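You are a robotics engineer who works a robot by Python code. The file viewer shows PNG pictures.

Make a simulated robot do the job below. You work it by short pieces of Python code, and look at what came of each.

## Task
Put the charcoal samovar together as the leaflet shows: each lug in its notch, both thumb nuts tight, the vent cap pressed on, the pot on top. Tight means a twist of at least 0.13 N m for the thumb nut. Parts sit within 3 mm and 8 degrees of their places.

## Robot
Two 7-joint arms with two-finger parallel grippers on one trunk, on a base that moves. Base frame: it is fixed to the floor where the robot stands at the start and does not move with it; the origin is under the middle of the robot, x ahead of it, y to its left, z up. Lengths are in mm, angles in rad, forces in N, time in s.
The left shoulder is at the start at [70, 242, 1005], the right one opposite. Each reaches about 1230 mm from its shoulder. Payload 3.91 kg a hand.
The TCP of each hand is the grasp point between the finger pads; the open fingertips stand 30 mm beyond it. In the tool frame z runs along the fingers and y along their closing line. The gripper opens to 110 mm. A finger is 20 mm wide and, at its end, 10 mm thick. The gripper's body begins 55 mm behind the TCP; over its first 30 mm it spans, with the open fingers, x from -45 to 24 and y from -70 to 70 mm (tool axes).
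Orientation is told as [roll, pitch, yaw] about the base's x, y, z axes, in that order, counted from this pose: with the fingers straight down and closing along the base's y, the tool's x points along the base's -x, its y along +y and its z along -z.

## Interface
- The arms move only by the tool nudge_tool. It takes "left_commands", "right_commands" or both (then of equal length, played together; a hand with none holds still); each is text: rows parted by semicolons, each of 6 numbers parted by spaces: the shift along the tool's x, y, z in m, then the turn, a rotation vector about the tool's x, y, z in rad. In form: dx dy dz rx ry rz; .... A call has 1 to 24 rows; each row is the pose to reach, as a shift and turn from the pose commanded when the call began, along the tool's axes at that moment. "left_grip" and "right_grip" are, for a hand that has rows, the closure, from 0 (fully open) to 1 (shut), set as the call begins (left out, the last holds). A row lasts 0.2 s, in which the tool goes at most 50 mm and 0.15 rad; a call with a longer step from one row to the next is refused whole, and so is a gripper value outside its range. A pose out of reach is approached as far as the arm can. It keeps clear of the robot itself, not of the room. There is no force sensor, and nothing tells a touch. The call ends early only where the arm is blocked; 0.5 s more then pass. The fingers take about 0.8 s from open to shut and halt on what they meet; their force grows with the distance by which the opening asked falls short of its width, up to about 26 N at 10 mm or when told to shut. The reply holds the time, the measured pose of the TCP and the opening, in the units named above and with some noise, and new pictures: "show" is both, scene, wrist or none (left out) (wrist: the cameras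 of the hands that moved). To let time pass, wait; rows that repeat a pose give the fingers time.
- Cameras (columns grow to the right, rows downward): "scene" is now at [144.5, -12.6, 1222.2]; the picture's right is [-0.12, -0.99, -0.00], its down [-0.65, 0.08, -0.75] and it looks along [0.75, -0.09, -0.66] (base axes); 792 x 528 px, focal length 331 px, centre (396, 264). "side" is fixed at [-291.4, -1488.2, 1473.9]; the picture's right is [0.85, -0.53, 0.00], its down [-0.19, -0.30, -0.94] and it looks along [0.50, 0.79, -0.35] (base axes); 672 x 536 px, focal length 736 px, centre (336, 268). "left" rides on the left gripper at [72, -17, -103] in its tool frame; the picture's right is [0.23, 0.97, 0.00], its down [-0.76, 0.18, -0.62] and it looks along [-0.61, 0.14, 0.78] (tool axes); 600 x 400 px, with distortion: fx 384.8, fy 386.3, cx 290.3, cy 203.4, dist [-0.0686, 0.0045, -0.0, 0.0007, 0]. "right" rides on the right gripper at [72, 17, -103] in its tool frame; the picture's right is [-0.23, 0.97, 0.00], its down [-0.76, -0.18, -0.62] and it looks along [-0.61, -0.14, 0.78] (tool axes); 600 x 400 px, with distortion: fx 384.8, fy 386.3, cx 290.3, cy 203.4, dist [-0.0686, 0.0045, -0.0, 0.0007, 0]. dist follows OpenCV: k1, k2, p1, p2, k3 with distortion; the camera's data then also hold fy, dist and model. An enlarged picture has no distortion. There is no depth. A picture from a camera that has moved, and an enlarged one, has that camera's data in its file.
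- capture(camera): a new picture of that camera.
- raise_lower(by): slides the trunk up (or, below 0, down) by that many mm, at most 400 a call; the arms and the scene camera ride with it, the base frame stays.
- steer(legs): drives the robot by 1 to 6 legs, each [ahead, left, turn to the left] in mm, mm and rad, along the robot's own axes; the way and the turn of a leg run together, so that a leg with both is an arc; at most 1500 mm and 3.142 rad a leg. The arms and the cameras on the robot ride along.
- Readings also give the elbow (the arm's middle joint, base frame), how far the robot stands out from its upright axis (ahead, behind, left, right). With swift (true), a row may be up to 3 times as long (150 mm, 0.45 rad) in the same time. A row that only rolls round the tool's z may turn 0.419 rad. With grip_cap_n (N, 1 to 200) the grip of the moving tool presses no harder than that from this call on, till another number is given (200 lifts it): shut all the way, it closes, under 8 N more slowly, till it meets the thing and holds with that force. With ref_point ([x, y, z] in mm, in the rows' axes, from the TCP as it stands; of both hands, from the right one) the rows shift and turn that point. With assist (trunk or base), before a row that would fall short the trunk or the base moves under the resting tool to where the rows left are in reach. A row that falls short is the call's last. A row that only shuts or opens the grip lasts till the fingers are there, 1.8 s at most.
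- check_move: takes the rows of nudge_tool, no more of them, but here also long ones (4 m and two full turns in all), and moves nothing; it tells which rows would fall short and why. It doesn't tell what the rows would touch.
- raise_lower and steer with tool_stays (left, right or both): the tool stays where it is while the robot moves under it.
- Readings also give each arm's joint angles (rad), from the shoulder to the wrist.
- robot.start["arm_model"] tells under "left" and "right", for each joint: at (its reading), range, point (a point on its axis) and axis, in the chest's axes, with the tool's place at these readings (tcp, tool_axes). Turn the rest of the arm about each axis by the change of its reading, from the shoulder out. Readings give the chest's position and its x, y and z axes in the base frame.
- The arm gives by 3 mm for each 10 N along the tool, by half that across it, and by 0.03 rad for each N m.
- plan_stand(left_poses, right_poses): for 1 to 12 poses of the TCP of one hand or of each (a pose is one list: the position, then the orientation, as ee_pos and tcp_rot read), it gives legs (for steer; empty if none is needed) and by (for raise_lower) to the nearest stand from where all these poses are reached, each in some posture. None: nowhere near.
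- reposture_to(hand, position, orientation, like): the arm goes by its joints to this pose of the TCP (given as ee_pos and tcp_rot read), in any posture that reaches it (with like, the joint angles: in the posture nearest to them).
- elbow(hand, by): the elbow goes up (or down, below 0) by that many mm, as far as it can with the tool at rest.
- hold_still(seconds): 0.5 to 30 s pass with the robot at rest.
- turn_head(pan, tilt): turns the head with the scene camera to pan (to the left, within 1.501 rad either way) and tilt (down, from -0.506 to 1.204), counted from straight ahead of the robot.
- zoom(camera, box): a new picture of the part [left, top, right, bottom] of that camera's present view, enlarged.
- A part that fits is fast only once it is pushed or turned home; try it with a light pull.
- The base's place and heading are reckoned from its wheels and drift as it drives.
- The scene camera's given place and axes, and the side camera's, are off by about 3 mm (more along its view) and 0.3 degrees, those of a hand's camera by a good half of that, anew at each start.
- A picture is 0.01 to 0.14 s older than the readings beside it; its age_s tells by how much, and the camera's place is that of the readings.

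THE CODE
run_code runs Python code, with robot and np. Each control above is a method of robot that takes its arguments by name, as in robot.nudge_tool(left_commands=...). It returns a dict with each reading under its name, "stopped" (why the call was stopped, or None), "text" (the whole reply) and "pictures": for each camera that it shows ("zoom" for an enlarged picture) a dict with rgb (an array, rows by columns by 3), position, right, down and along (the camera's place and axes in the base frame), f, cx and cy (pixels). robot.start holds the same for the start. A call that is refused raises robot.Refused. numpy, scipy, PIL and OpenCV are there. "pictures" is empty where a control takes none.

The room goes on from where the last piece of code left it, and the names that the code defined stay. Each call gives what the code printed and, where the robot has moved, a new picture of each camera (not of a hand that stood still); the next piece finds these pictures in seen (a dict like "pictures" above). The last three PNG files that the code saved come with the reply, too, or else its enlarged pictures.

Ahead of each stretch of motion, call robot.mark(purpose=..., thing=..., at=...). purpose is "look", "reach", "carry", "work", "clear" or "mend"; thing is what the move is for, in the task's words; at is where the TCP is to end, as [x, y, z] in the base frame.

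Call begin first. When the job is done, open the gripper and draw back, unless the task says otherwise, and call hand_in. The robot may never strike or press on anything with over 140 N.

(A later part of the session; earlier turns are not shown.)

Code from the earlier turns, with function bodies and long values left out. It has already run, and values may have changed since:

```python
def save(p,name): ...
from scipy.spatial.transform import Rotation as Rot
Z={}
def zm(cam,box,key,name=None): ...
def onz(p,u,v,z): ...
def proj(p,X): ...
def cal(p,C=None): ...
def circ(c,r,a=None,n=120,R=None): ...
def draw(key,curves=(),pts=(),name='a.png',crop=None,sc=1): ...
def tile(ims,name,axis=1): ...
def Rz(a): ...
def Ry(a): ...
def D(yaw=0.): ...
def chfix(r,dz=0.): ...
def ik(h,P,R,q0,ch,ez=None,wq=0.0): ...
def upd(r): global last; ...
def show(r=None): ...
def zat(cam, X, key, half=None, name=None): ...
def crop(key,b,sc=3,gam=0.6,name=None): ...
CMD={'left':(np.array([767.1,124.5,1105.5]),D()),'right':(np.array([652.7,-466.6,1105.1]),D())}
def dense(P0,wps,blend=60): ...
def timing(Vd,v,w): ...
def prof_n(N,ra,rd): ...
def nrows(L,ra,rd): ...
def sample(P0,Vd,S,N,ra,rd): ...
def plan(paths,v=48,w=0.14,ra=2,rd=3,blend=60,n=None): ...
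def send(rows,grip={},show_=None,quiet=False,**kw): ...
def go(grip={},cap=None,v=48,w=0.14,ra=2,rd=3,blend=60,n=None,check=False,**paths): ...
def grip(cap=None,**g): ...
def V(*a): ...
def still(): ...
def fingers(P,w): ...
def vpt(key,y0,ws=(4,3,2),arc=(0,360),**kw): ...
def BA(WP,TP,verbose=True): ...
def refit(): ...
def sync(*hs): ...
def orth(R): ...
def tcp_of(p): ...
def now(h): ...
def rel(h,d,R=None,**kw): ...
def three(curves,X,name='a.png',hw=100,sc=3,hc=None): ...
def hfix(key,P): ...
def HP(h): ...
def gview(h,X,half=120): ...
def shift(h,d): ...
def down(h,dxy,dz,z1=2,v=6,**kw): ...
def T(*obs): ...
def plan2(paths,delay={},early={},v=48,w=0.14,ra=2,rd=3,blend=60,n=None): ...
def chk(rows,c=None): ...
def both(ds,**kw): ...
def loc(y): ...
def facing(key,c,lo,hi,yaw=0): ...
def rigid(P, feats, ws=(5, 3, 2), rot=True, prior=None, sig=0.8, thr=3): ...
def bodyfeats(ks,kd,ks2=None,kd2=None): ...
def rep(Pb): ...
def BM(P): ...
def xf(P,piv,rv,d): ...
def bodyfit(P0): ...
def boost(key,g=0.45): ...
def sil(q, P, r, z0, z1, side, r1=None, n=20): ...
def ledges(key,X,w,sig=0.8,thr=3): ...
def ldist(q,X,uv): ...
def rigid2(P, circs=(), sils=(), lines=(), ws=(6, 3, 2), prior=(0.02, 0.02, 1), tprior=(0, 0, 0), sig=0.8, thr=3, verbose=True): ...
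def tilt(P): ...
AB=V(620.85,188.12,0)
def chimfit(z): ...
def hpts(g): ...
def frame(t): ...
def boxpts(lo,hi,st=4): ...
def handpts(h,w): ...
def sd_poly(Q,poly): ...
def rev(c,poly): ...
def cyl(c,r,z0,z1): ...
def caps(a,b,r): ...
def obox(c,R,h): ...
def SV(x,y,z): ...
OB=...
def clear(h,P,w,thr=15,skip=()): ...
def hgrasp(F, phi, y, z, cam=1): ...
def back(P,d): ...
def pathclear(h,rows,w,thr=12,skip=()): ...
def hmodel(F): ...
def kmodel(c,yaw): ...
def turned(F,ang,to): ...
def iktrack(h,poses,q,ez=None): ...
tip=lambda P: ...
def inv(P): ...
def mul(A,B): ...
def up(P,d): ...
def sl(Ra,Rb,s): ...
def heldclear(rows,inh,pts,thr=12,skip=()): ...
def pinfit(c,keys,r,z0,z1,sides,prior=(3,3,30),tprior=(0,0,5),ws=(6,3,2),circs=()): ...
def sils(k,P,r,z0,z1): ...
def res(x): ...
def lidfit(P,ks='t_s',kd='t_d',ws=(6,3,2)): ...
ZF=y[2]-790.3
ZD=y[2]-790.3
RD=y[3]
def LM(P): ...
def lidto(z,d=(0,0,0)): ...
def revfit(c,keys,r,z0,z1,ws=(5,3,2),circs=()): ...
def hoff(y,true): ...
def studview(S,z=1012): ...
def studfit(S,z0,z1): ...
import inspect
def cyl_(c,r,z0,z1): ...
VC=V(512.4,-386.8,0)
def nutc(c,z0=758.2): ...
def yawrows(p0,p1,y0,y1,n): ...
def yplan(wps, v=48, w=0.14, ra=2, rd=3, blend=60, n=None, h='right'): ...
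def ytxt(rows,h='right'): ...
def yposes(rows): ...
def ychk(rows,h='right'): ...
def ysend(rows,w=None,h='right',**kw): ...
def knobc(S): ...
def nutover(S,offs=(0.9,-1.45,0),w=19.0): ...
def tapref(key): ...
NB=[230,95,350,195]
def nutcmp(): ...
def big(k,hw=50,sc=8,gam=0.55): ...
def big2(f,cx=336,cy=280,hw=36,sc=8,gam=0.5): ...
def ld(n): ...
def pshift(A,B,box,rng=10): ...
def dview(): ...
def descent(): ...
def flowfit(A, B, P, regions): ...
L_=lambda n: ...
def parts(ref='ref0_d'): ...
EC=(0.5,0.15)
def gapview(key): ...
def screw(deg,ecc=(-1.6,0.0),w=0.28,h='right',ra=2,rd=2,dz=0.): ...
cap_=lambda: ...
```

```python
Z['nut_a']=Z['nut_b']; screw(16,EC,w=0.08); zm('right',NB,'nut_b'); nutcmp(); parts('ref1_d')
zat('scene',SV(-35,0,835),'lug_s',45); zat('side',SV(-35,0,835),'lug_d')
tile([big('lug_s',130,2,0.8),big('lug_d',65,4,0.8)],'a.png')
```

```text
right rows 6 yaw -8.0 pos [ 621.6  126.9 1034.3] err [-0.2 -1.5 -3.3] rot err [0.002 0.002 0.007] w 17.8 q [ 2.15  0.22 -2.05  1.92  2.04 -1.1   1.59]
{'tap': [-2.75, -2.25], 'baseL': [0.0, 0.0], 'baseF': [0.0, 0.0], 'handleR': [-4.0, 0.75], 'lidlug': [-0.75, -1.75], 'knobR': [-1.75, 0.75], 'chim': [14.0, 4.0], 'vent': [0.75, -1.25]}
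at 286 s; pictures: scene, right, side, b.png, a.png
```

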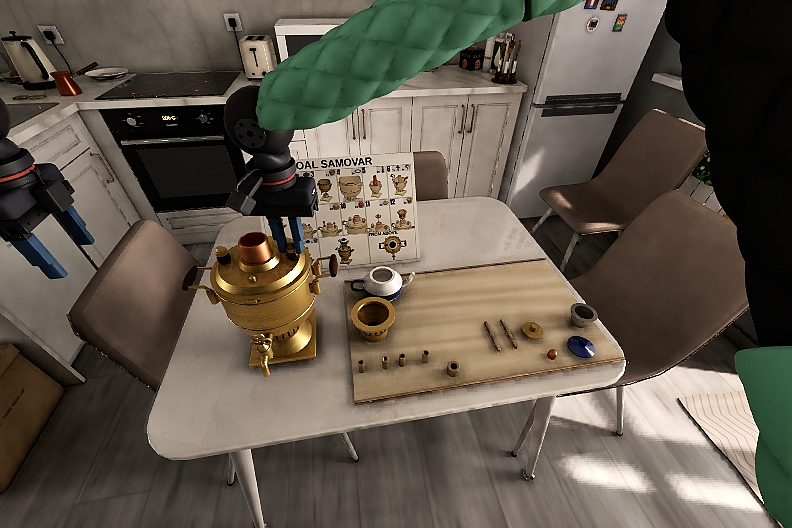

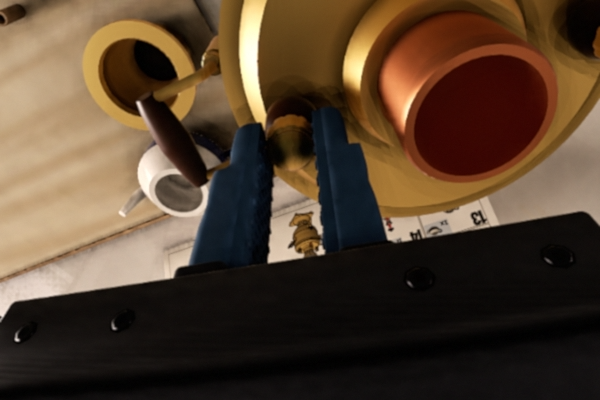

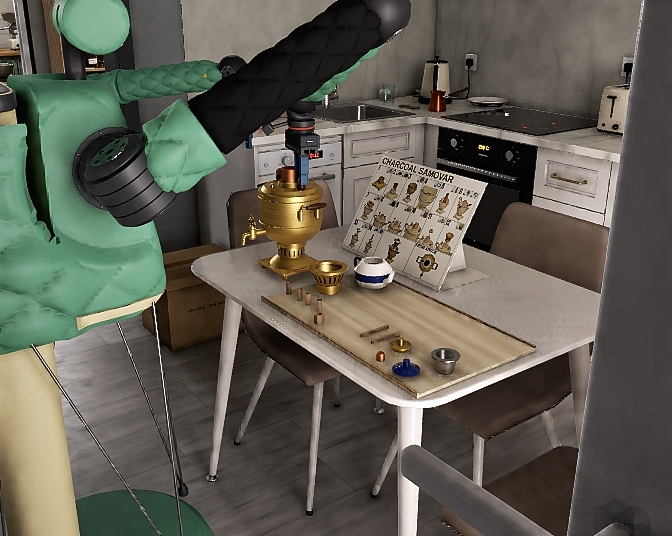

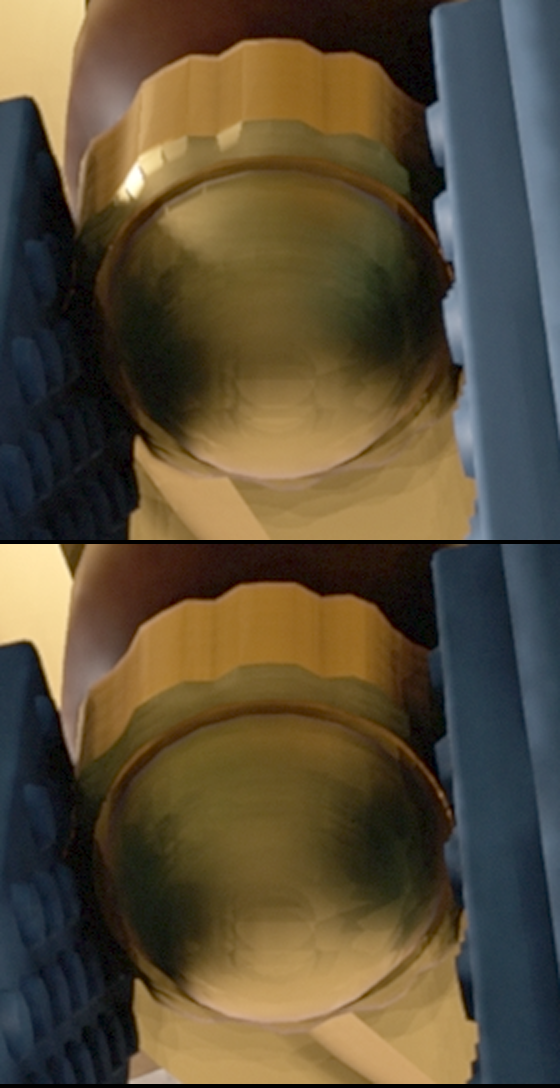

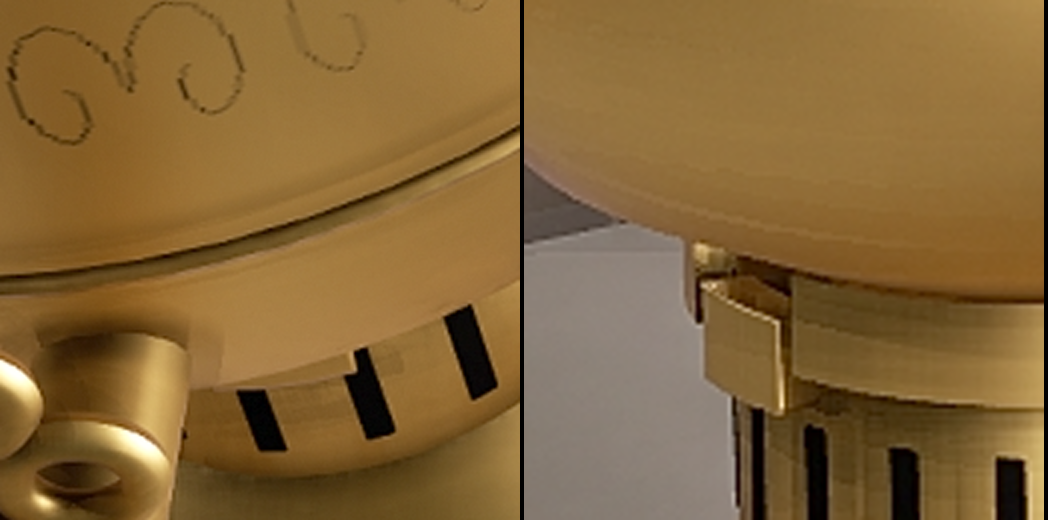

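```python
Z['nut_a']=Z['nut_b']; screw(14,EC,w=0.08); zm('right',NB,'nut_b'); nutcmp(); parts('ref1_d'); PA=cap_()
```

```text
right rows 5 yaw -22.0 pos [ 621.7  126.6 1034.3] err [-0.1 -1.7 -3.3] rot err [0.005 0.    0.01 ] w 18.5 q [ 2.19  0.2  -2.09  1.92  2.07 -1.06  1.81]
{'tap': [-3.5, -2.25], 'baseL': [0.0, 0.0], 'baseF': [0.0, 0.0], 'handleR': [-5.25, 0.75], 'lidlug': [-1.5, -1.5], 'knobR': [-3.25, 1.0], 'chim': [14.0, 4.25], 'vent': [0.0, -1.0]}
at 288 s; pictures: scene, right, side, b.png
```

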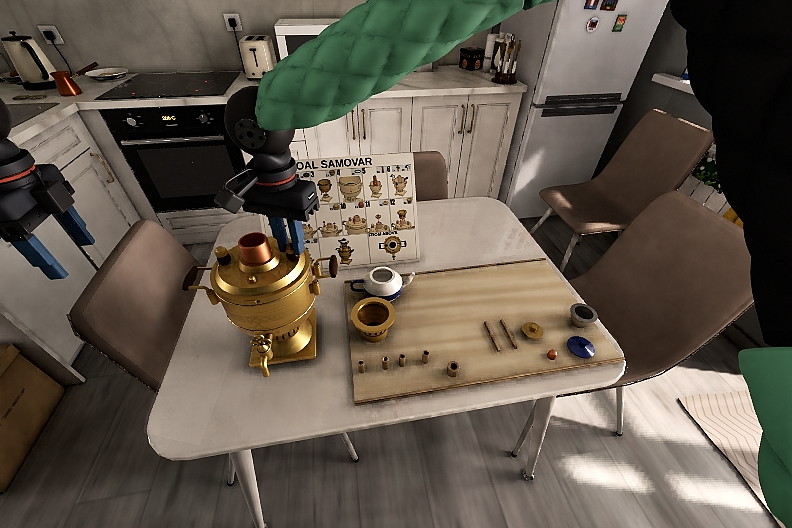

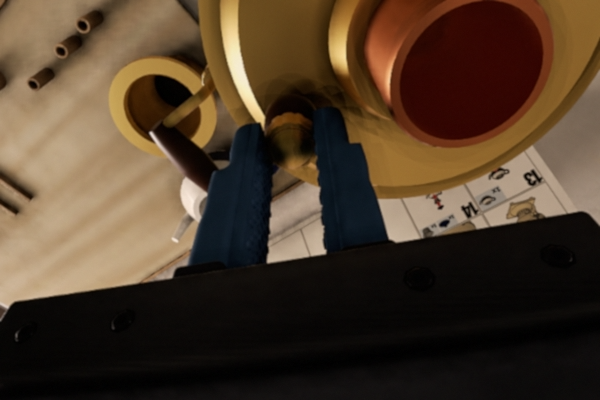

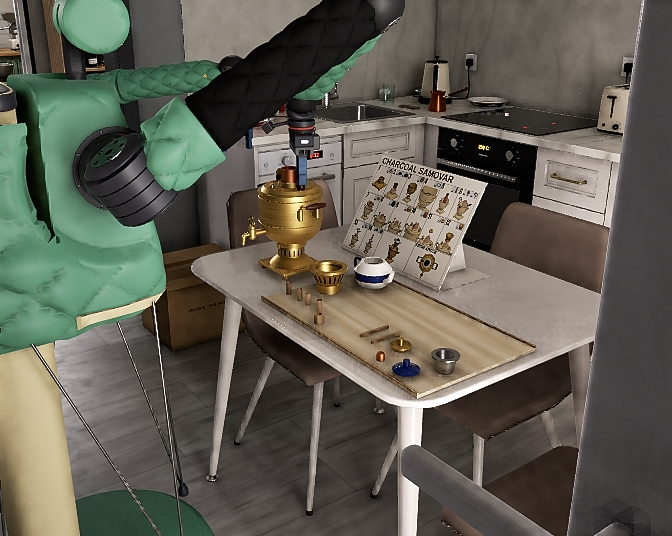

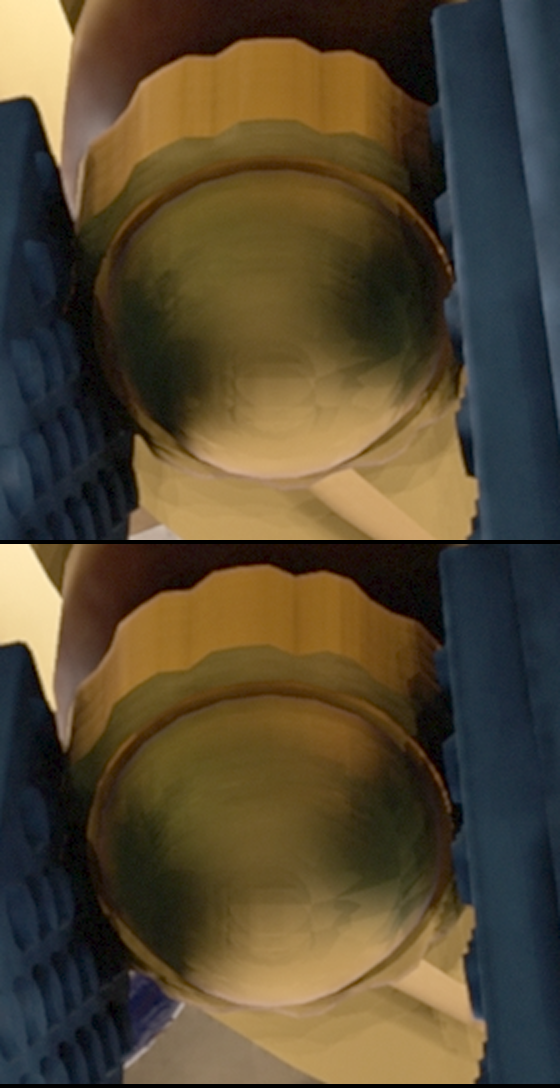

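```python
c,R=CMD['right']
robot.mark(purpose='clear',thing='second thumb nut',at=[float(c[0]),float(c[1]),1080.])
grip(right=28); PB=cap_()
print(flowfit(PB,PA,CMD['right'],[((2,5,105,225),762),((420,190,560,212),800),((500,160,560,190),790)]))
parts('ref1_d')
vp=SV(-54,0,994)
zat('scene',vp,'t_s'); zat('side',vp,'t_d')
cur=[np.vstack([circ(SV(-54,0,989),5,n=24),circ(SV(-54,0,999),3.5,n=24)])]
tile([draw('t_d',cur,name=None,crop=[286,218,386,318],sc=6),draw('t_s',cur,name=None,crop=[336,204,456,324],sc=5)],'b.png')
```

```text
right rows 1 pos [ 621.9  126.6 1034.8] err [ 0.1 -1.7 -2.8] rot err [ 0.005  0.004 -0.001] w 28.6 q [ 2.19  0.2  -2.09  1.92  2.08 -1.06  1.82] el [520.0, -314.5, 1458.3]
(array([ 0.86,  2.01, 13.03,  0.69,  0.11, -0.34]), 0.16)
{'tap': [-3.5, -2.25], 'baseL': [0.0, 0.0], 'baseF': [0.0, 0.0], 'handleR': [-5.25, 0.75], 'lidlug': [-1.5, -1.5], 'knobR': [-3.25, 1.0], 'chim': [14.0, 4.5], 'vent': [0.0, -1.0]}
at 288 s; pictures: scene, right, side, b.png
```

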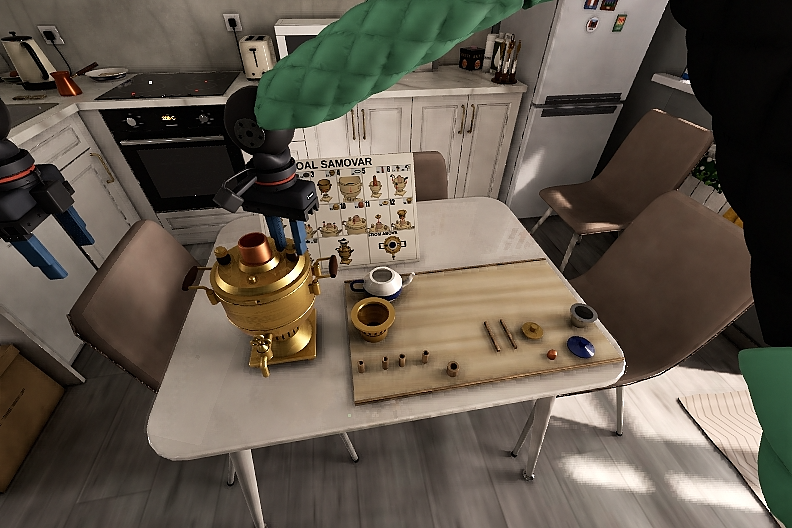

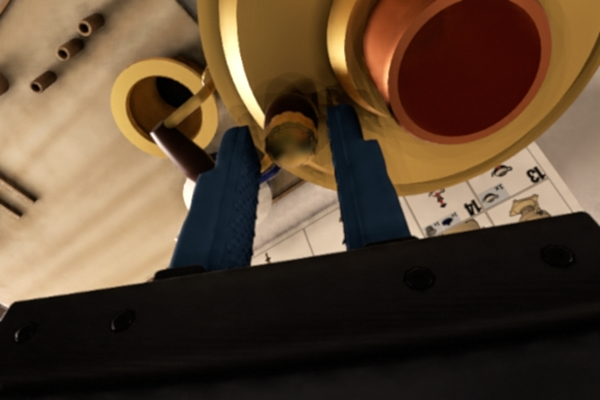

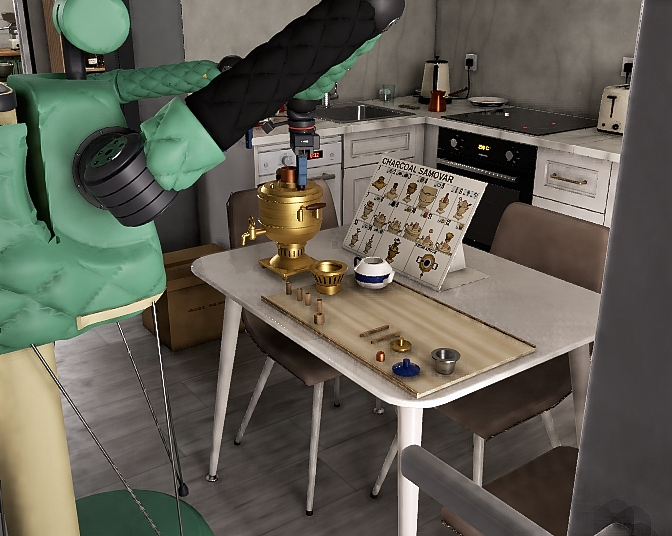

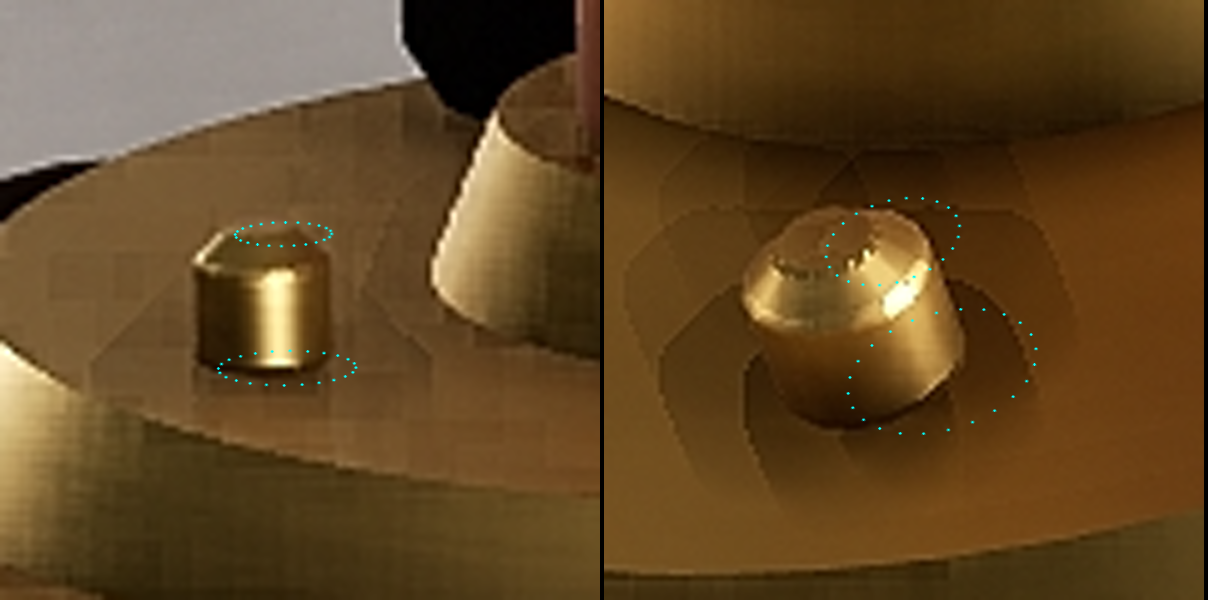

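```python
vs,vd=Z['t_s'],Z['t_d']
vt=T(('t_d',286+262/6-0.5,218+233/6-0.5),('t_s',336+(826-604)/5-0.5,204+242/5-0.5)); print('vent top',vt)
VP=pinfit(V(vt[0][0],vt[0][1],989),0,5,1,7,[(k,s) for k in('t_s','t_d') for s in(1,-1)],prior=(30,30,30),ws=(4,3,2)); print(VP[0])
zat('scene',SV(0,0,985),'l_s',80); zat('side',SV(0,0,985),'l_d',56)
LP=lidfit((V(621.1,188,1000.9),np.eye(3)),'l_s','l_d'); print(LP[0],np.degrees(Rot.from_matrix(LP[1]).as_rotvec()).round(2))
d=VP[0]-LP[0]; print('lid yaw',np.degrees(np.arctan2(-d[1],-d[0])),np.hypot(d[0],d[1]))
L2=lambda z,r: circ(LP[0]+LP[1]@V(0,0,z),r,R=LP[1])
cur=[L2(0,30.93),L2(ZF,86),L2(ZD,RD),circ(V(620.8,188.4,1034.5),23.9)]
tile([draw('l_s',cur,name=None,sc=1.3),draw('l_d',cur,name=None,sc=1.3,crop=[0,100,672,450])],'a.png',0)
```

```text
vent top (array([567.459, 188.425, 998.426]), [0.32, 0.32])
res [(0.02, 0.02, 18), (-0.23, 0.23, 11), (0.01, 0.01, 20), (0.01, 0.01, 19)]
[567.397 188.323 989.   ]
res [(0.27, 0.5, 64), (0.0, 0.47, 53), (-0.2, 0.3, 37), (-0.44, 0.57, 39), (-0.53, 0.53, 93), (-0.25, 0.26, 97), (0.48, 0.48, 98), (0.03, 0.18, 96)]
[ 621.728  187.635 1000.664] [ 0.01 -0.3   0.  ]
lid yaw -0.725255469078576 54.335528452789255
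at 288 s; pictures: a.png
```

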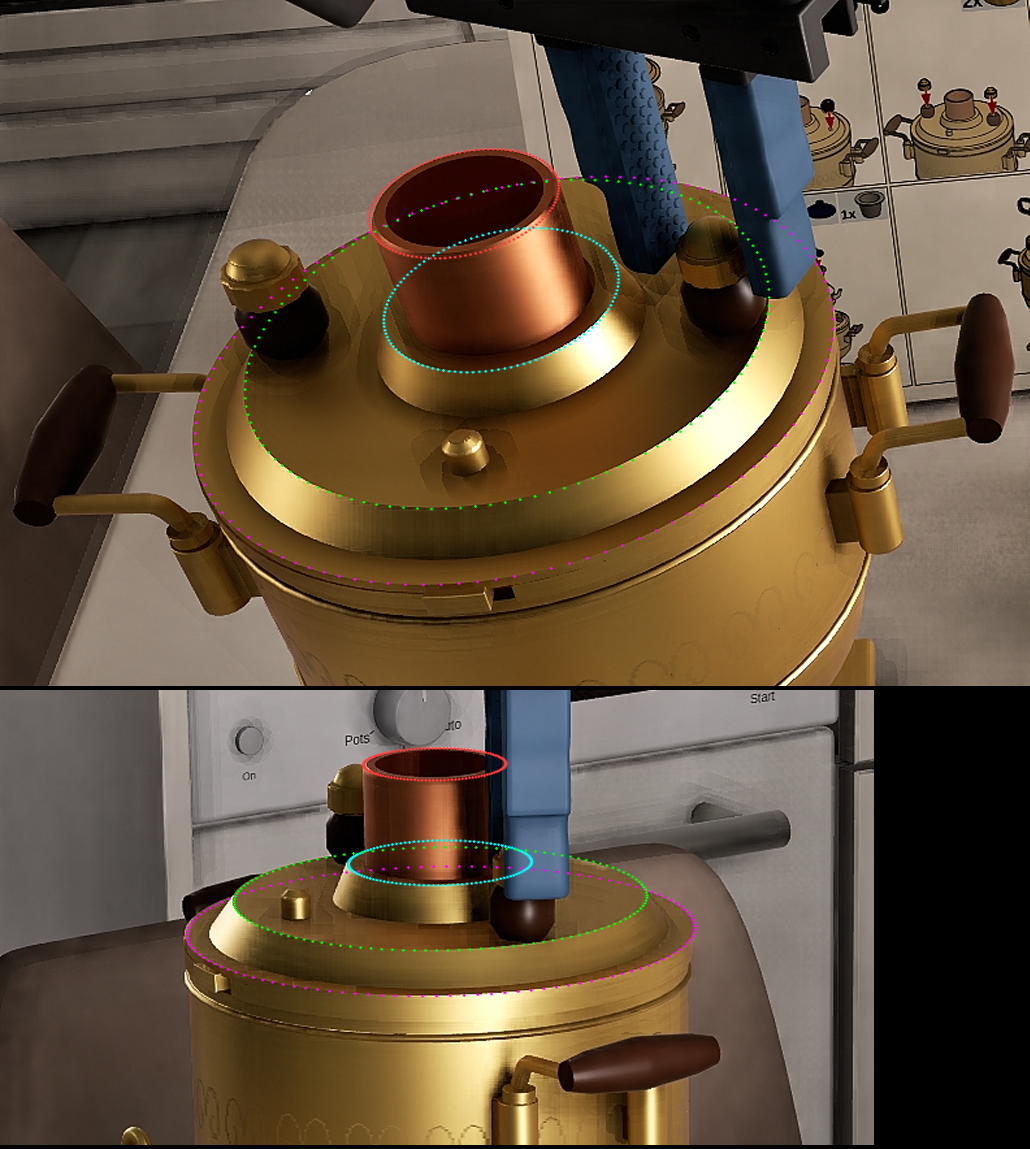

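```python
A=ld(669); B=np.asarray(Z['now_d']['rgb']); q=cal(Z['now_d'])
for nm,box,X in (('tap',(150,215,250,340),SV(-115,0,890)),('sockets',(360,195,455,250),SV(0,-95,935)),('grip',(395,168,480,205),SV(0,-126.6,962))):
    s=pshift(A,B,box,14)[0]; X1=AB+Rz(np.radians(1))@(X-AB); j=proj(q,X1)[0]-proj(q,X)[0]; print(nm,s,j.round(2),'deg',round(float(s@j/(j@j)),2))
# front ends of the two grips in the scene zoom
eL=onz(cal(Z['l_s']),34/1.3,511/1.3,962); eR=onz(cal(Z['l_s']),984/1.3,430/1.3,962); d=eL-eR
print(eL,eR,'heading',np.degrees(np.arctan2(-d[0],d[1])),'mid',(eL+eR)/2)
print(T(('l_s',984/1.3,430/1.3),('l_d',567/1.3,100+(1075-690)/1.3)))
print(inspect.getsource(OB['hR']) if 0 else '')
```

```text
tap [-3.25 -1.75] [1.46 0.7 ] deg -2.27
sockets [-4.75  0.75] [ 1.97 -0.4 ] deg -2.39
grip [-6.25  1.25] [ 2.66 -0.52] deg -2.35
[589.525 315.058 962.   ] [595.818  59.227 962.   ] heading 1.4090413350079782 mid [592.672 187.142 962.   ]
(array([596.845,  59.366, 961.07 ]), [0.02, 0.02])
at 288 s; pictures: none, as the robot has not moved
```

```python
c,R=CMD['right']
OB['nutR']=cyl_((620.6,127.6),10.5,1007,1022.5); OB['knobR']=cyl_((620.6,127.6),11,989,1007); OB['nutL']=cyl_((622.3,247.6),10.5,1007,1022.5); OB['knobL']=cyl_((622.3,247.6),11,989,1007)
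rows=yplan([(c+[0,0,28],-20,14),(V(574,46,1060),-2,40),(V(576,41.2,986),1.4,10),(V(582,41.2,986),1.4)],v=36)
print(len(rows),pathclear('right',yposes(rows),28.6)); t=ychk(rows); print(t[:200])
if 'every row is in reach' in t:
    robot.mark(purpose='mend',thing='samovar body, turned in its notch by the tightening',at=[593.,41.2,986.])
    ysend(rows)
    X=V(596.5,59.3,961.5); gview('right',X,100)
    three([fingers((CMD['right'][0]+[0.7,-1.1,0],CMD['right'][1]),28.6),circ(X,5,R=Ry(np.pi/2),n=24)],X,hw=100,sc=3)
```

```text
8 {('f-', 'nutR'): (2.7, 0), ('f+', 'nutR'): (4.9, 0), ('f+', 'chim'): (9.5, 0), ('f+', 'studR'): (11.4, 0), ('f-', 'knobR'): (11.8, 0), ('f+', 'hR'): (1.3, 7)}
every row is in reach
right rows 8 yaw 1.4 pos [580.6  39.6 983.1] err [-1.4 -1.6 -2.9] rot err [-0.003  0.001 -0.001] w 28.6 q [ 2.14  0.35 -2.13  2.12  1.89 -1.03  1.51]
at 290 s; pictures: scene, right, side, a.png
```

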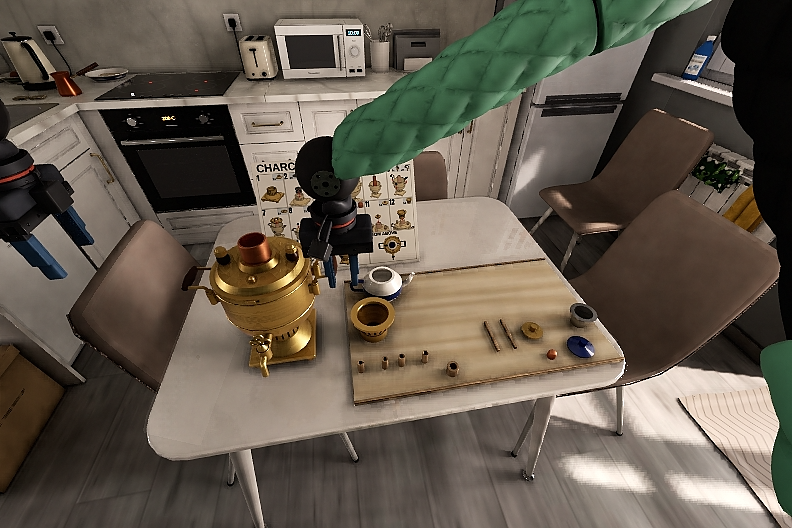

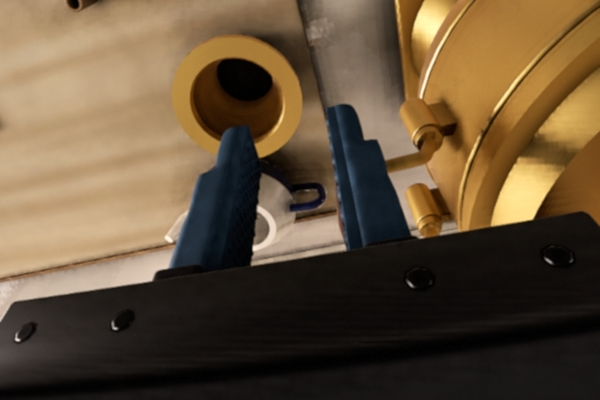

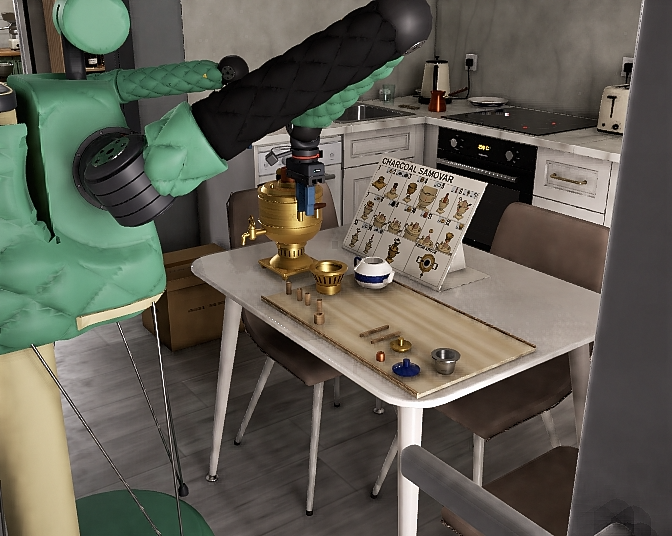

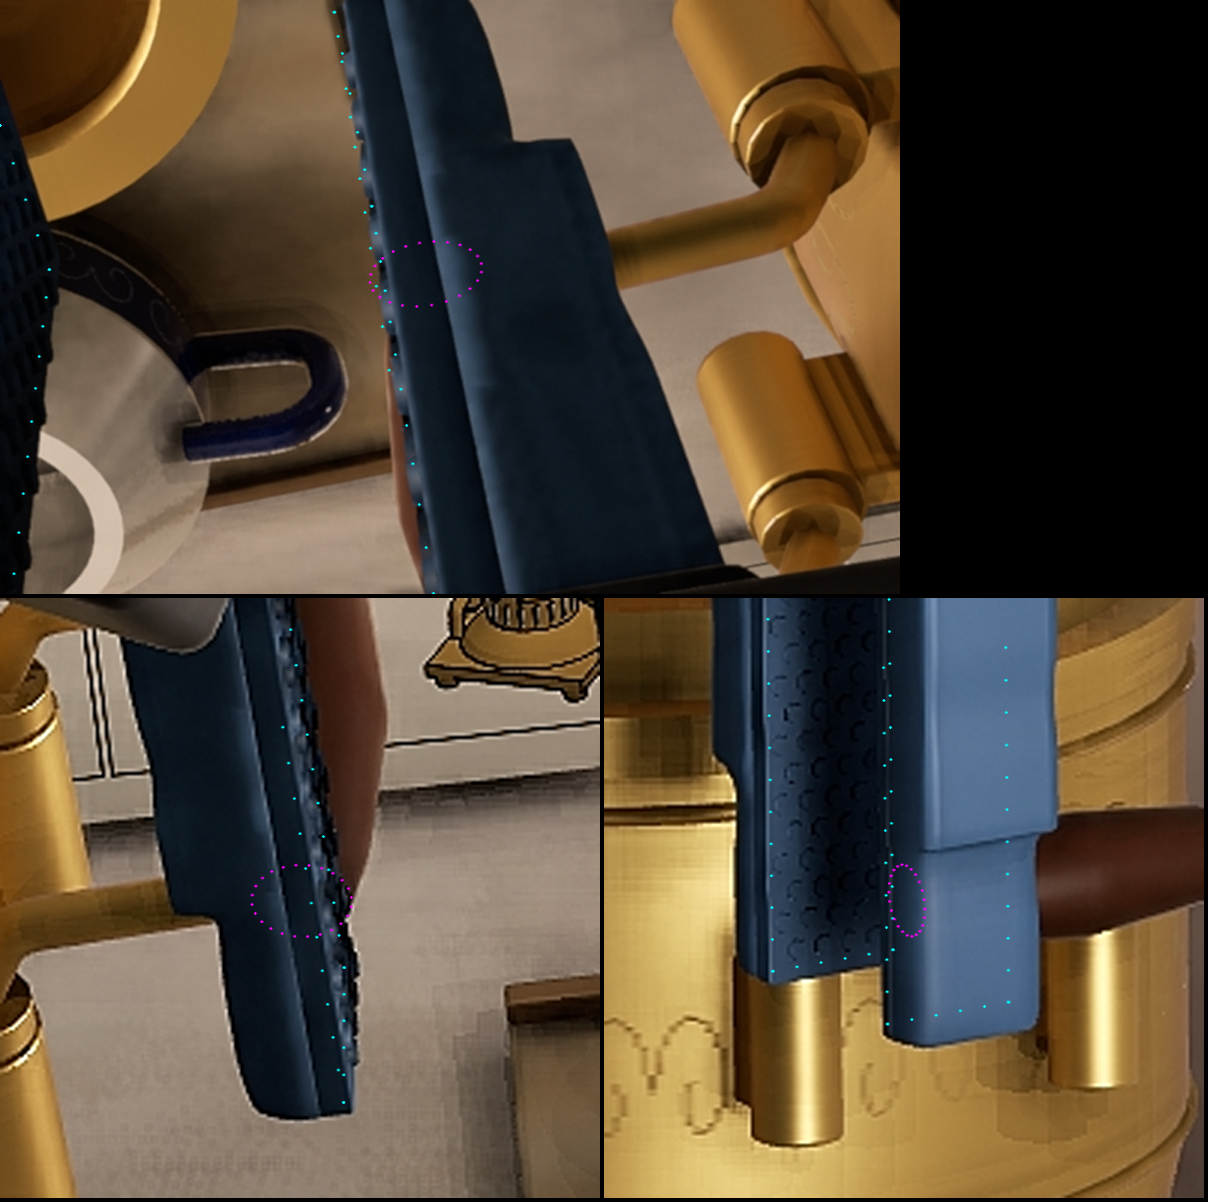

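```python
c,R=CMD['right']
ysend(yplan([(c+[11.8,0.4,0],1.4)],v=3))
def bodyyaw():
    zat('side',SV(0,0,870),'now_d',90); A=ld(669); B=np.asarray(Z['now_d']['rgb']); q=cal(Z['now_d'])
    for nm,box,X in (('tap',(150,215,250,340),SV(-115,0,890)),('sockets',(360,195,455,250),SV(0,-95,935)),('baseL',(205,375,260,425),SV(-60,60,770)),('baseF',(280,425,350,470),SV(-60,-60,770)),('vent',(252,100,280,128),SV(-54,0,994))):
        s=pshift(A,B,box,14)[0]; X1=AB+Rz(np.radians(1))@(X-AB); j=proj(q,X1)[0]-proj(q,X)[0]; print(nm,s,'deg',round(float(s@j/(j@j)),2))
    zat('scene',SV(0,0,985),'l_s',80)
bodyyaw()
vp=SV(-54,0,994); zat('scene',vp,'t_s'); zat('side',vp,'t_d')
cur=[np.vstack([circ(SV(-54,0,989),5,n=24),circ(SV(-54,0,998.4),2.8,n=24)])]
tile([draw('t_d',cur,name=None,crop=[286,218,386,318],sc=6),draw('t_s',cur,name=None,crop=[336,204,456,324],sc=5)],'b.png')
save(Z['l_s'],'a.png')
```

```text
right rows 7 yaw 1.4 pos [593.4  41.  984.6] err [-0.4 -0.6 -1.4] rot err [-0.005  0.003 -0.001] w 28.6 q [ 2.13  0.35 -2.13  2.09  1.9  -1.04  1.48]
tap [0.5 0. ] deg 0.28
sockets [0.75 3.5 ] deg 0.02
baseL [0. 0.] deg 0.0
baseF [0. 0.] deg 0.0
vent [-0.75 -0.25] deg -1.03
at 292 s; pictures: scene, right, side, b.png, a.png
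```

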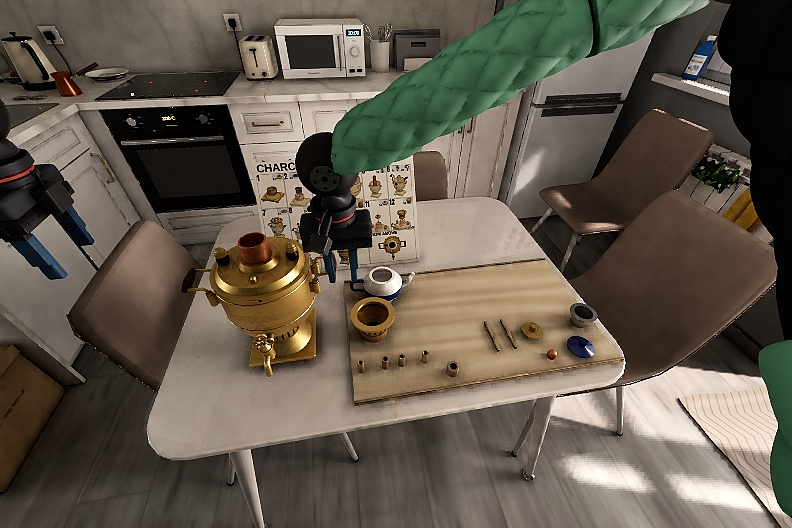

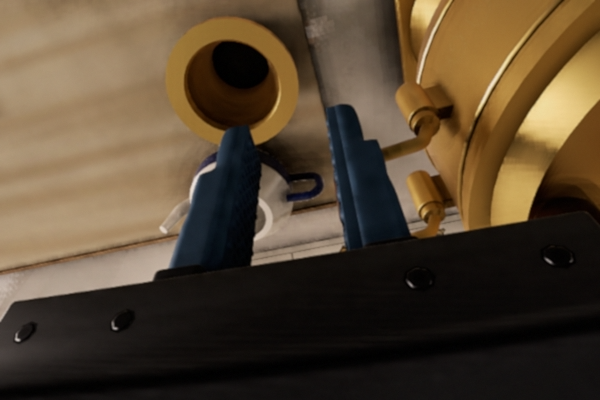

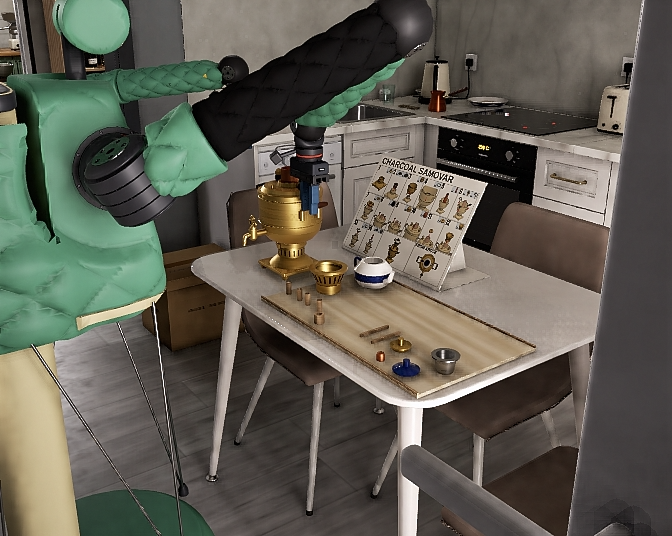

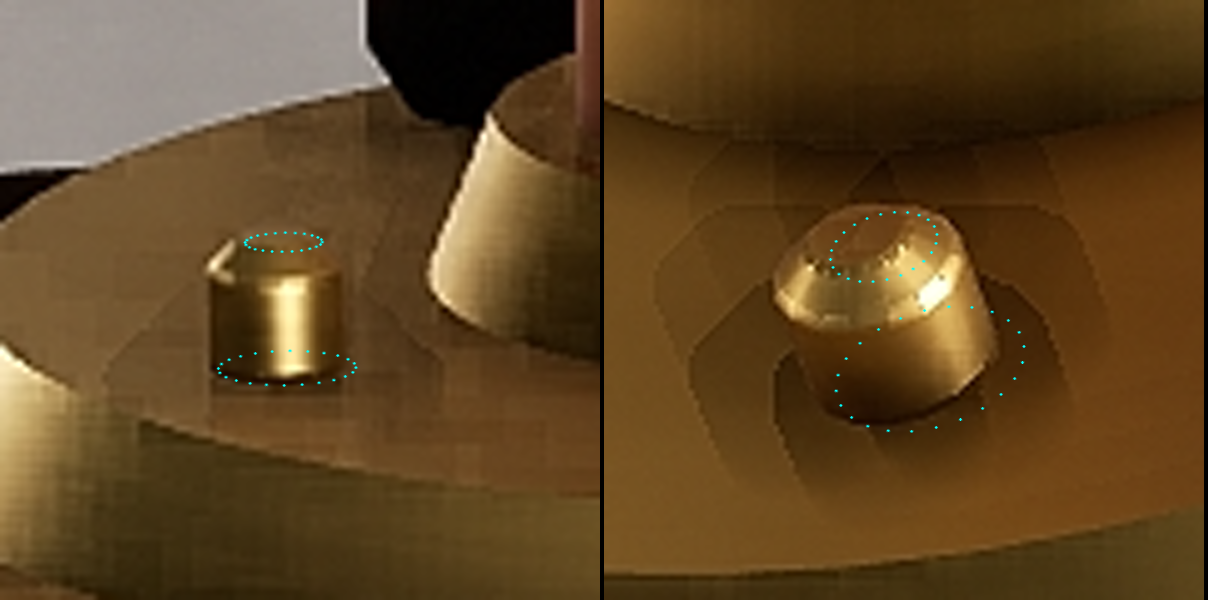

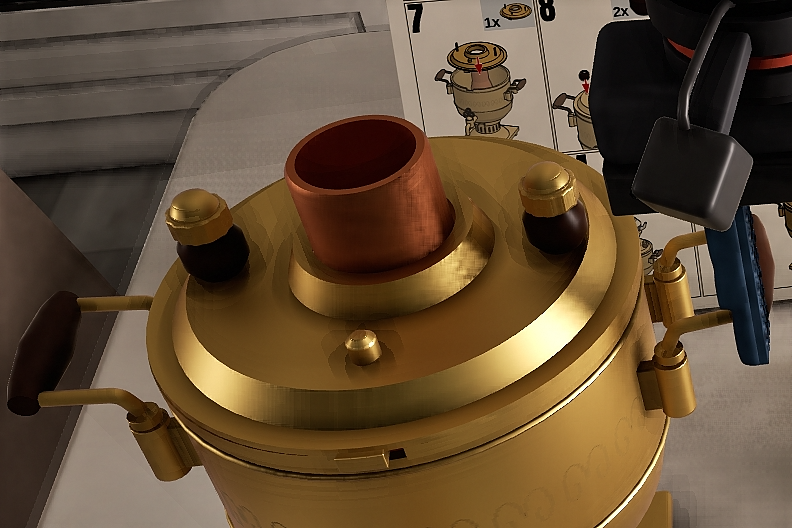

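```python
vt=T(('t_d',286+274/6-0.5,218+240/6-0.5),('t_s',336+(858-604)/5-0.5,204+238/5-0.5)); print('vent top',vt)
VP=pinfit(V(vt[0][0],vt[0][1],989),0,5,1,7,[(k,s) for k in('t_s','t_d') for s in(1,-1)],prior=(30,30,30),ws=(4,3,2))[0]; print(VP)
OB['plid']=cyl_((523.97,-457.95),31,758,775); OB['damper']=cyl_((576.34,-369.63),23.5,758,770)
c,R=CMD['right']
print(clear('right',(VC+[0,0,792.2],D(np.radians(4))),28.6,thr=14))
rows=yplan([(c+[-16,-6,0],1.4,12),(V(530,-250,930),3,120),(V(VC[0],VC[1]+1,870),4,40),(V(VC[0]-0.7,VC[1]+1,815),4)])
print(len(rows),pathclear('right',yposes(rows),28.6)); t=ychk(rows); print(t[:300])
if 'every row is in reach' in t and len(rows)<=24:
    robot.mark(purpose='reach',thing='vent cap',at=[512.4,-386.8,792.2])
    ysend(rows)
    gview('right',VC+[0,0,770],110)
```

```text
vent top (array([567.208, 185.993, 998.494]), [0.36, 0.36])
res [(-0.02, 0.02, 18), (-0.02, 0.23, 13), (0.04, 0.04, 16), (0.04, 0.04, 19)]
[567.221 185.93  989.   ]
[(4.0, 'f+', 'board'), (4.0, 'f-', 'board'), (4.8, 'f+', 'vcap'), (4.8, 'f-', 'vcap'), (11.6, 'f+', 'table'), (11.6, 'f-', 'table')]
13 {('f+', 'hR'): (3.7, 0), ('f-', 'vcap'): (10.7, 12), ('f+', 'vcap'): (11.6, 12)}
every row is in reach
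right rows 13 yaw 4.0 pos [ 511.8 -386.5  812.3] err [ 0.1 -0.7 -2.7] rot err [-0.002  0.001  0.   ] w 28.6 q [ 1.9   1.33 -2.3   2.32  1.33 -1.22  0.94]
at 296 s; pictures: scene, right, side, 995_zoom.png, 997_zoom.png, 999_zoom.png
```

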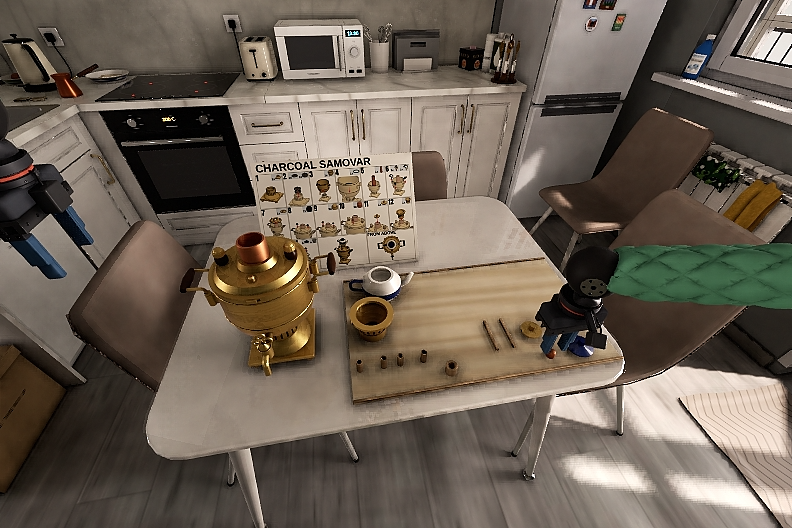

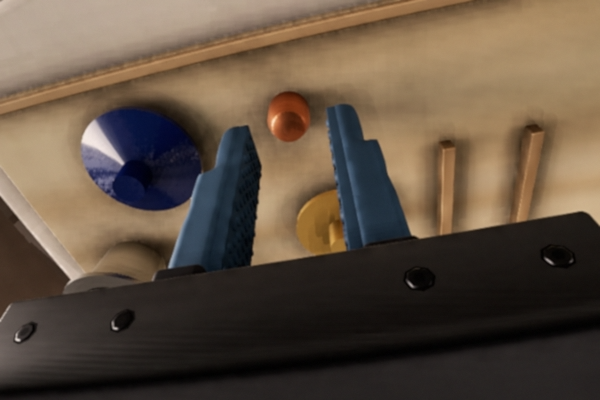

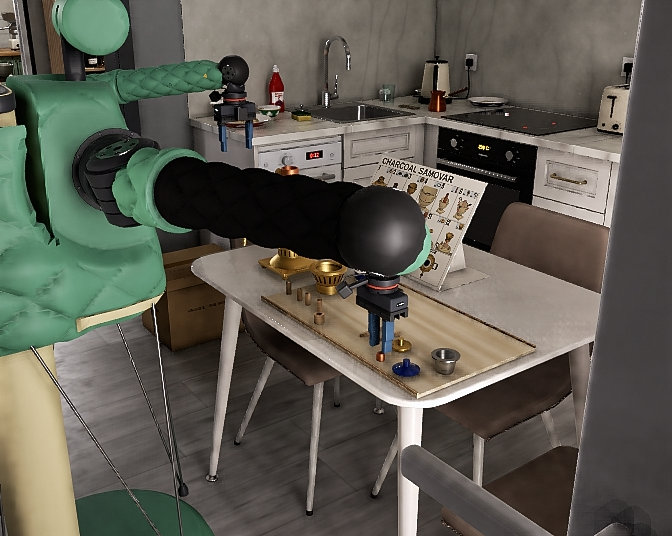

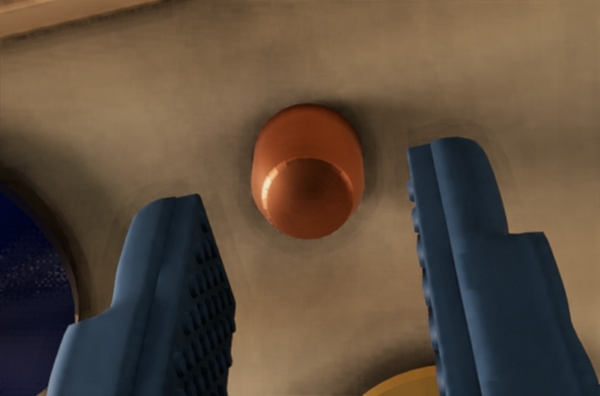

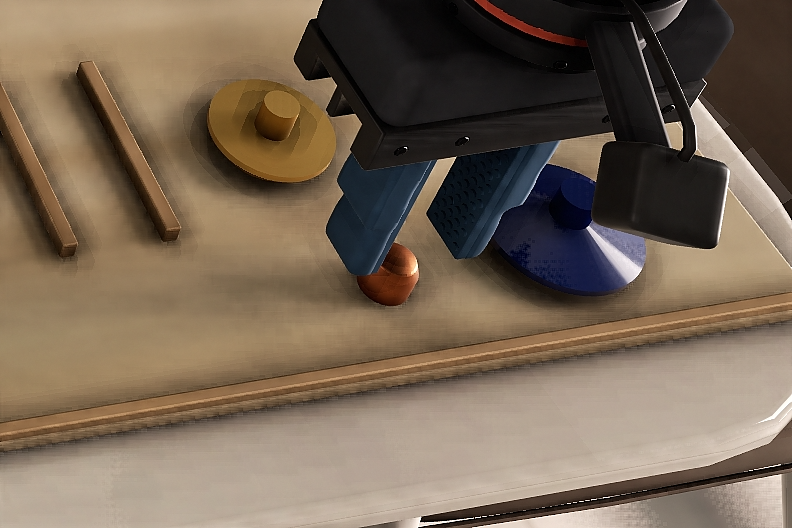

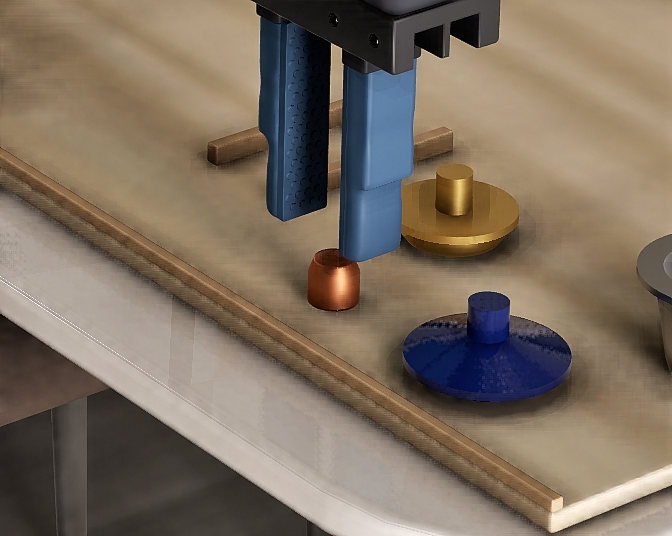

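```python
p=onz(cal(Z['h']),307.5,198,774.2); pb=onz(cal(Z['h']),307.5,104,758.2); print(p,pb,VC)
tg=V(p[0],p[1],0); assert np.linalg.norm(tg-VC)<2.5
ysend(yplan([(tg+[0,0,804],4,6),(tg+[0,0,791.7],4)],v=12))
grip(right=0)
gview('right',VC+[0,0,768],90)
```

```text
[ 511.632 -387.248  774.2  ] [ 503.18  -385.942  758.2  ] [ 512.4 -386.8    0. ]
right rows 5 yaw 4.0 pos [ 511.9 -388.7  789.1] err [ 0.3 -1.5 -2.6] rot err [-0.002  0.001  0.   ] w 28.6 q [ 1.78  1.34 -2.21  2.31  1.3  -1.22  0.94]
right rows 1 pos [ 511.8 -388.3  789.1] err [ 0.2 -1.1 -2.6] rot err [-0.002  0.001  0.   ] w 17.0 q [ 1.78  1.33 -2.21  2.31  1.3  -1.22  0.94] el [224.8, -762.8, 1163.8]
at 298 s; pictures: scene, right, side, 1004_zoom.png, 1006_zoom.png, 1008_zoom.png
```

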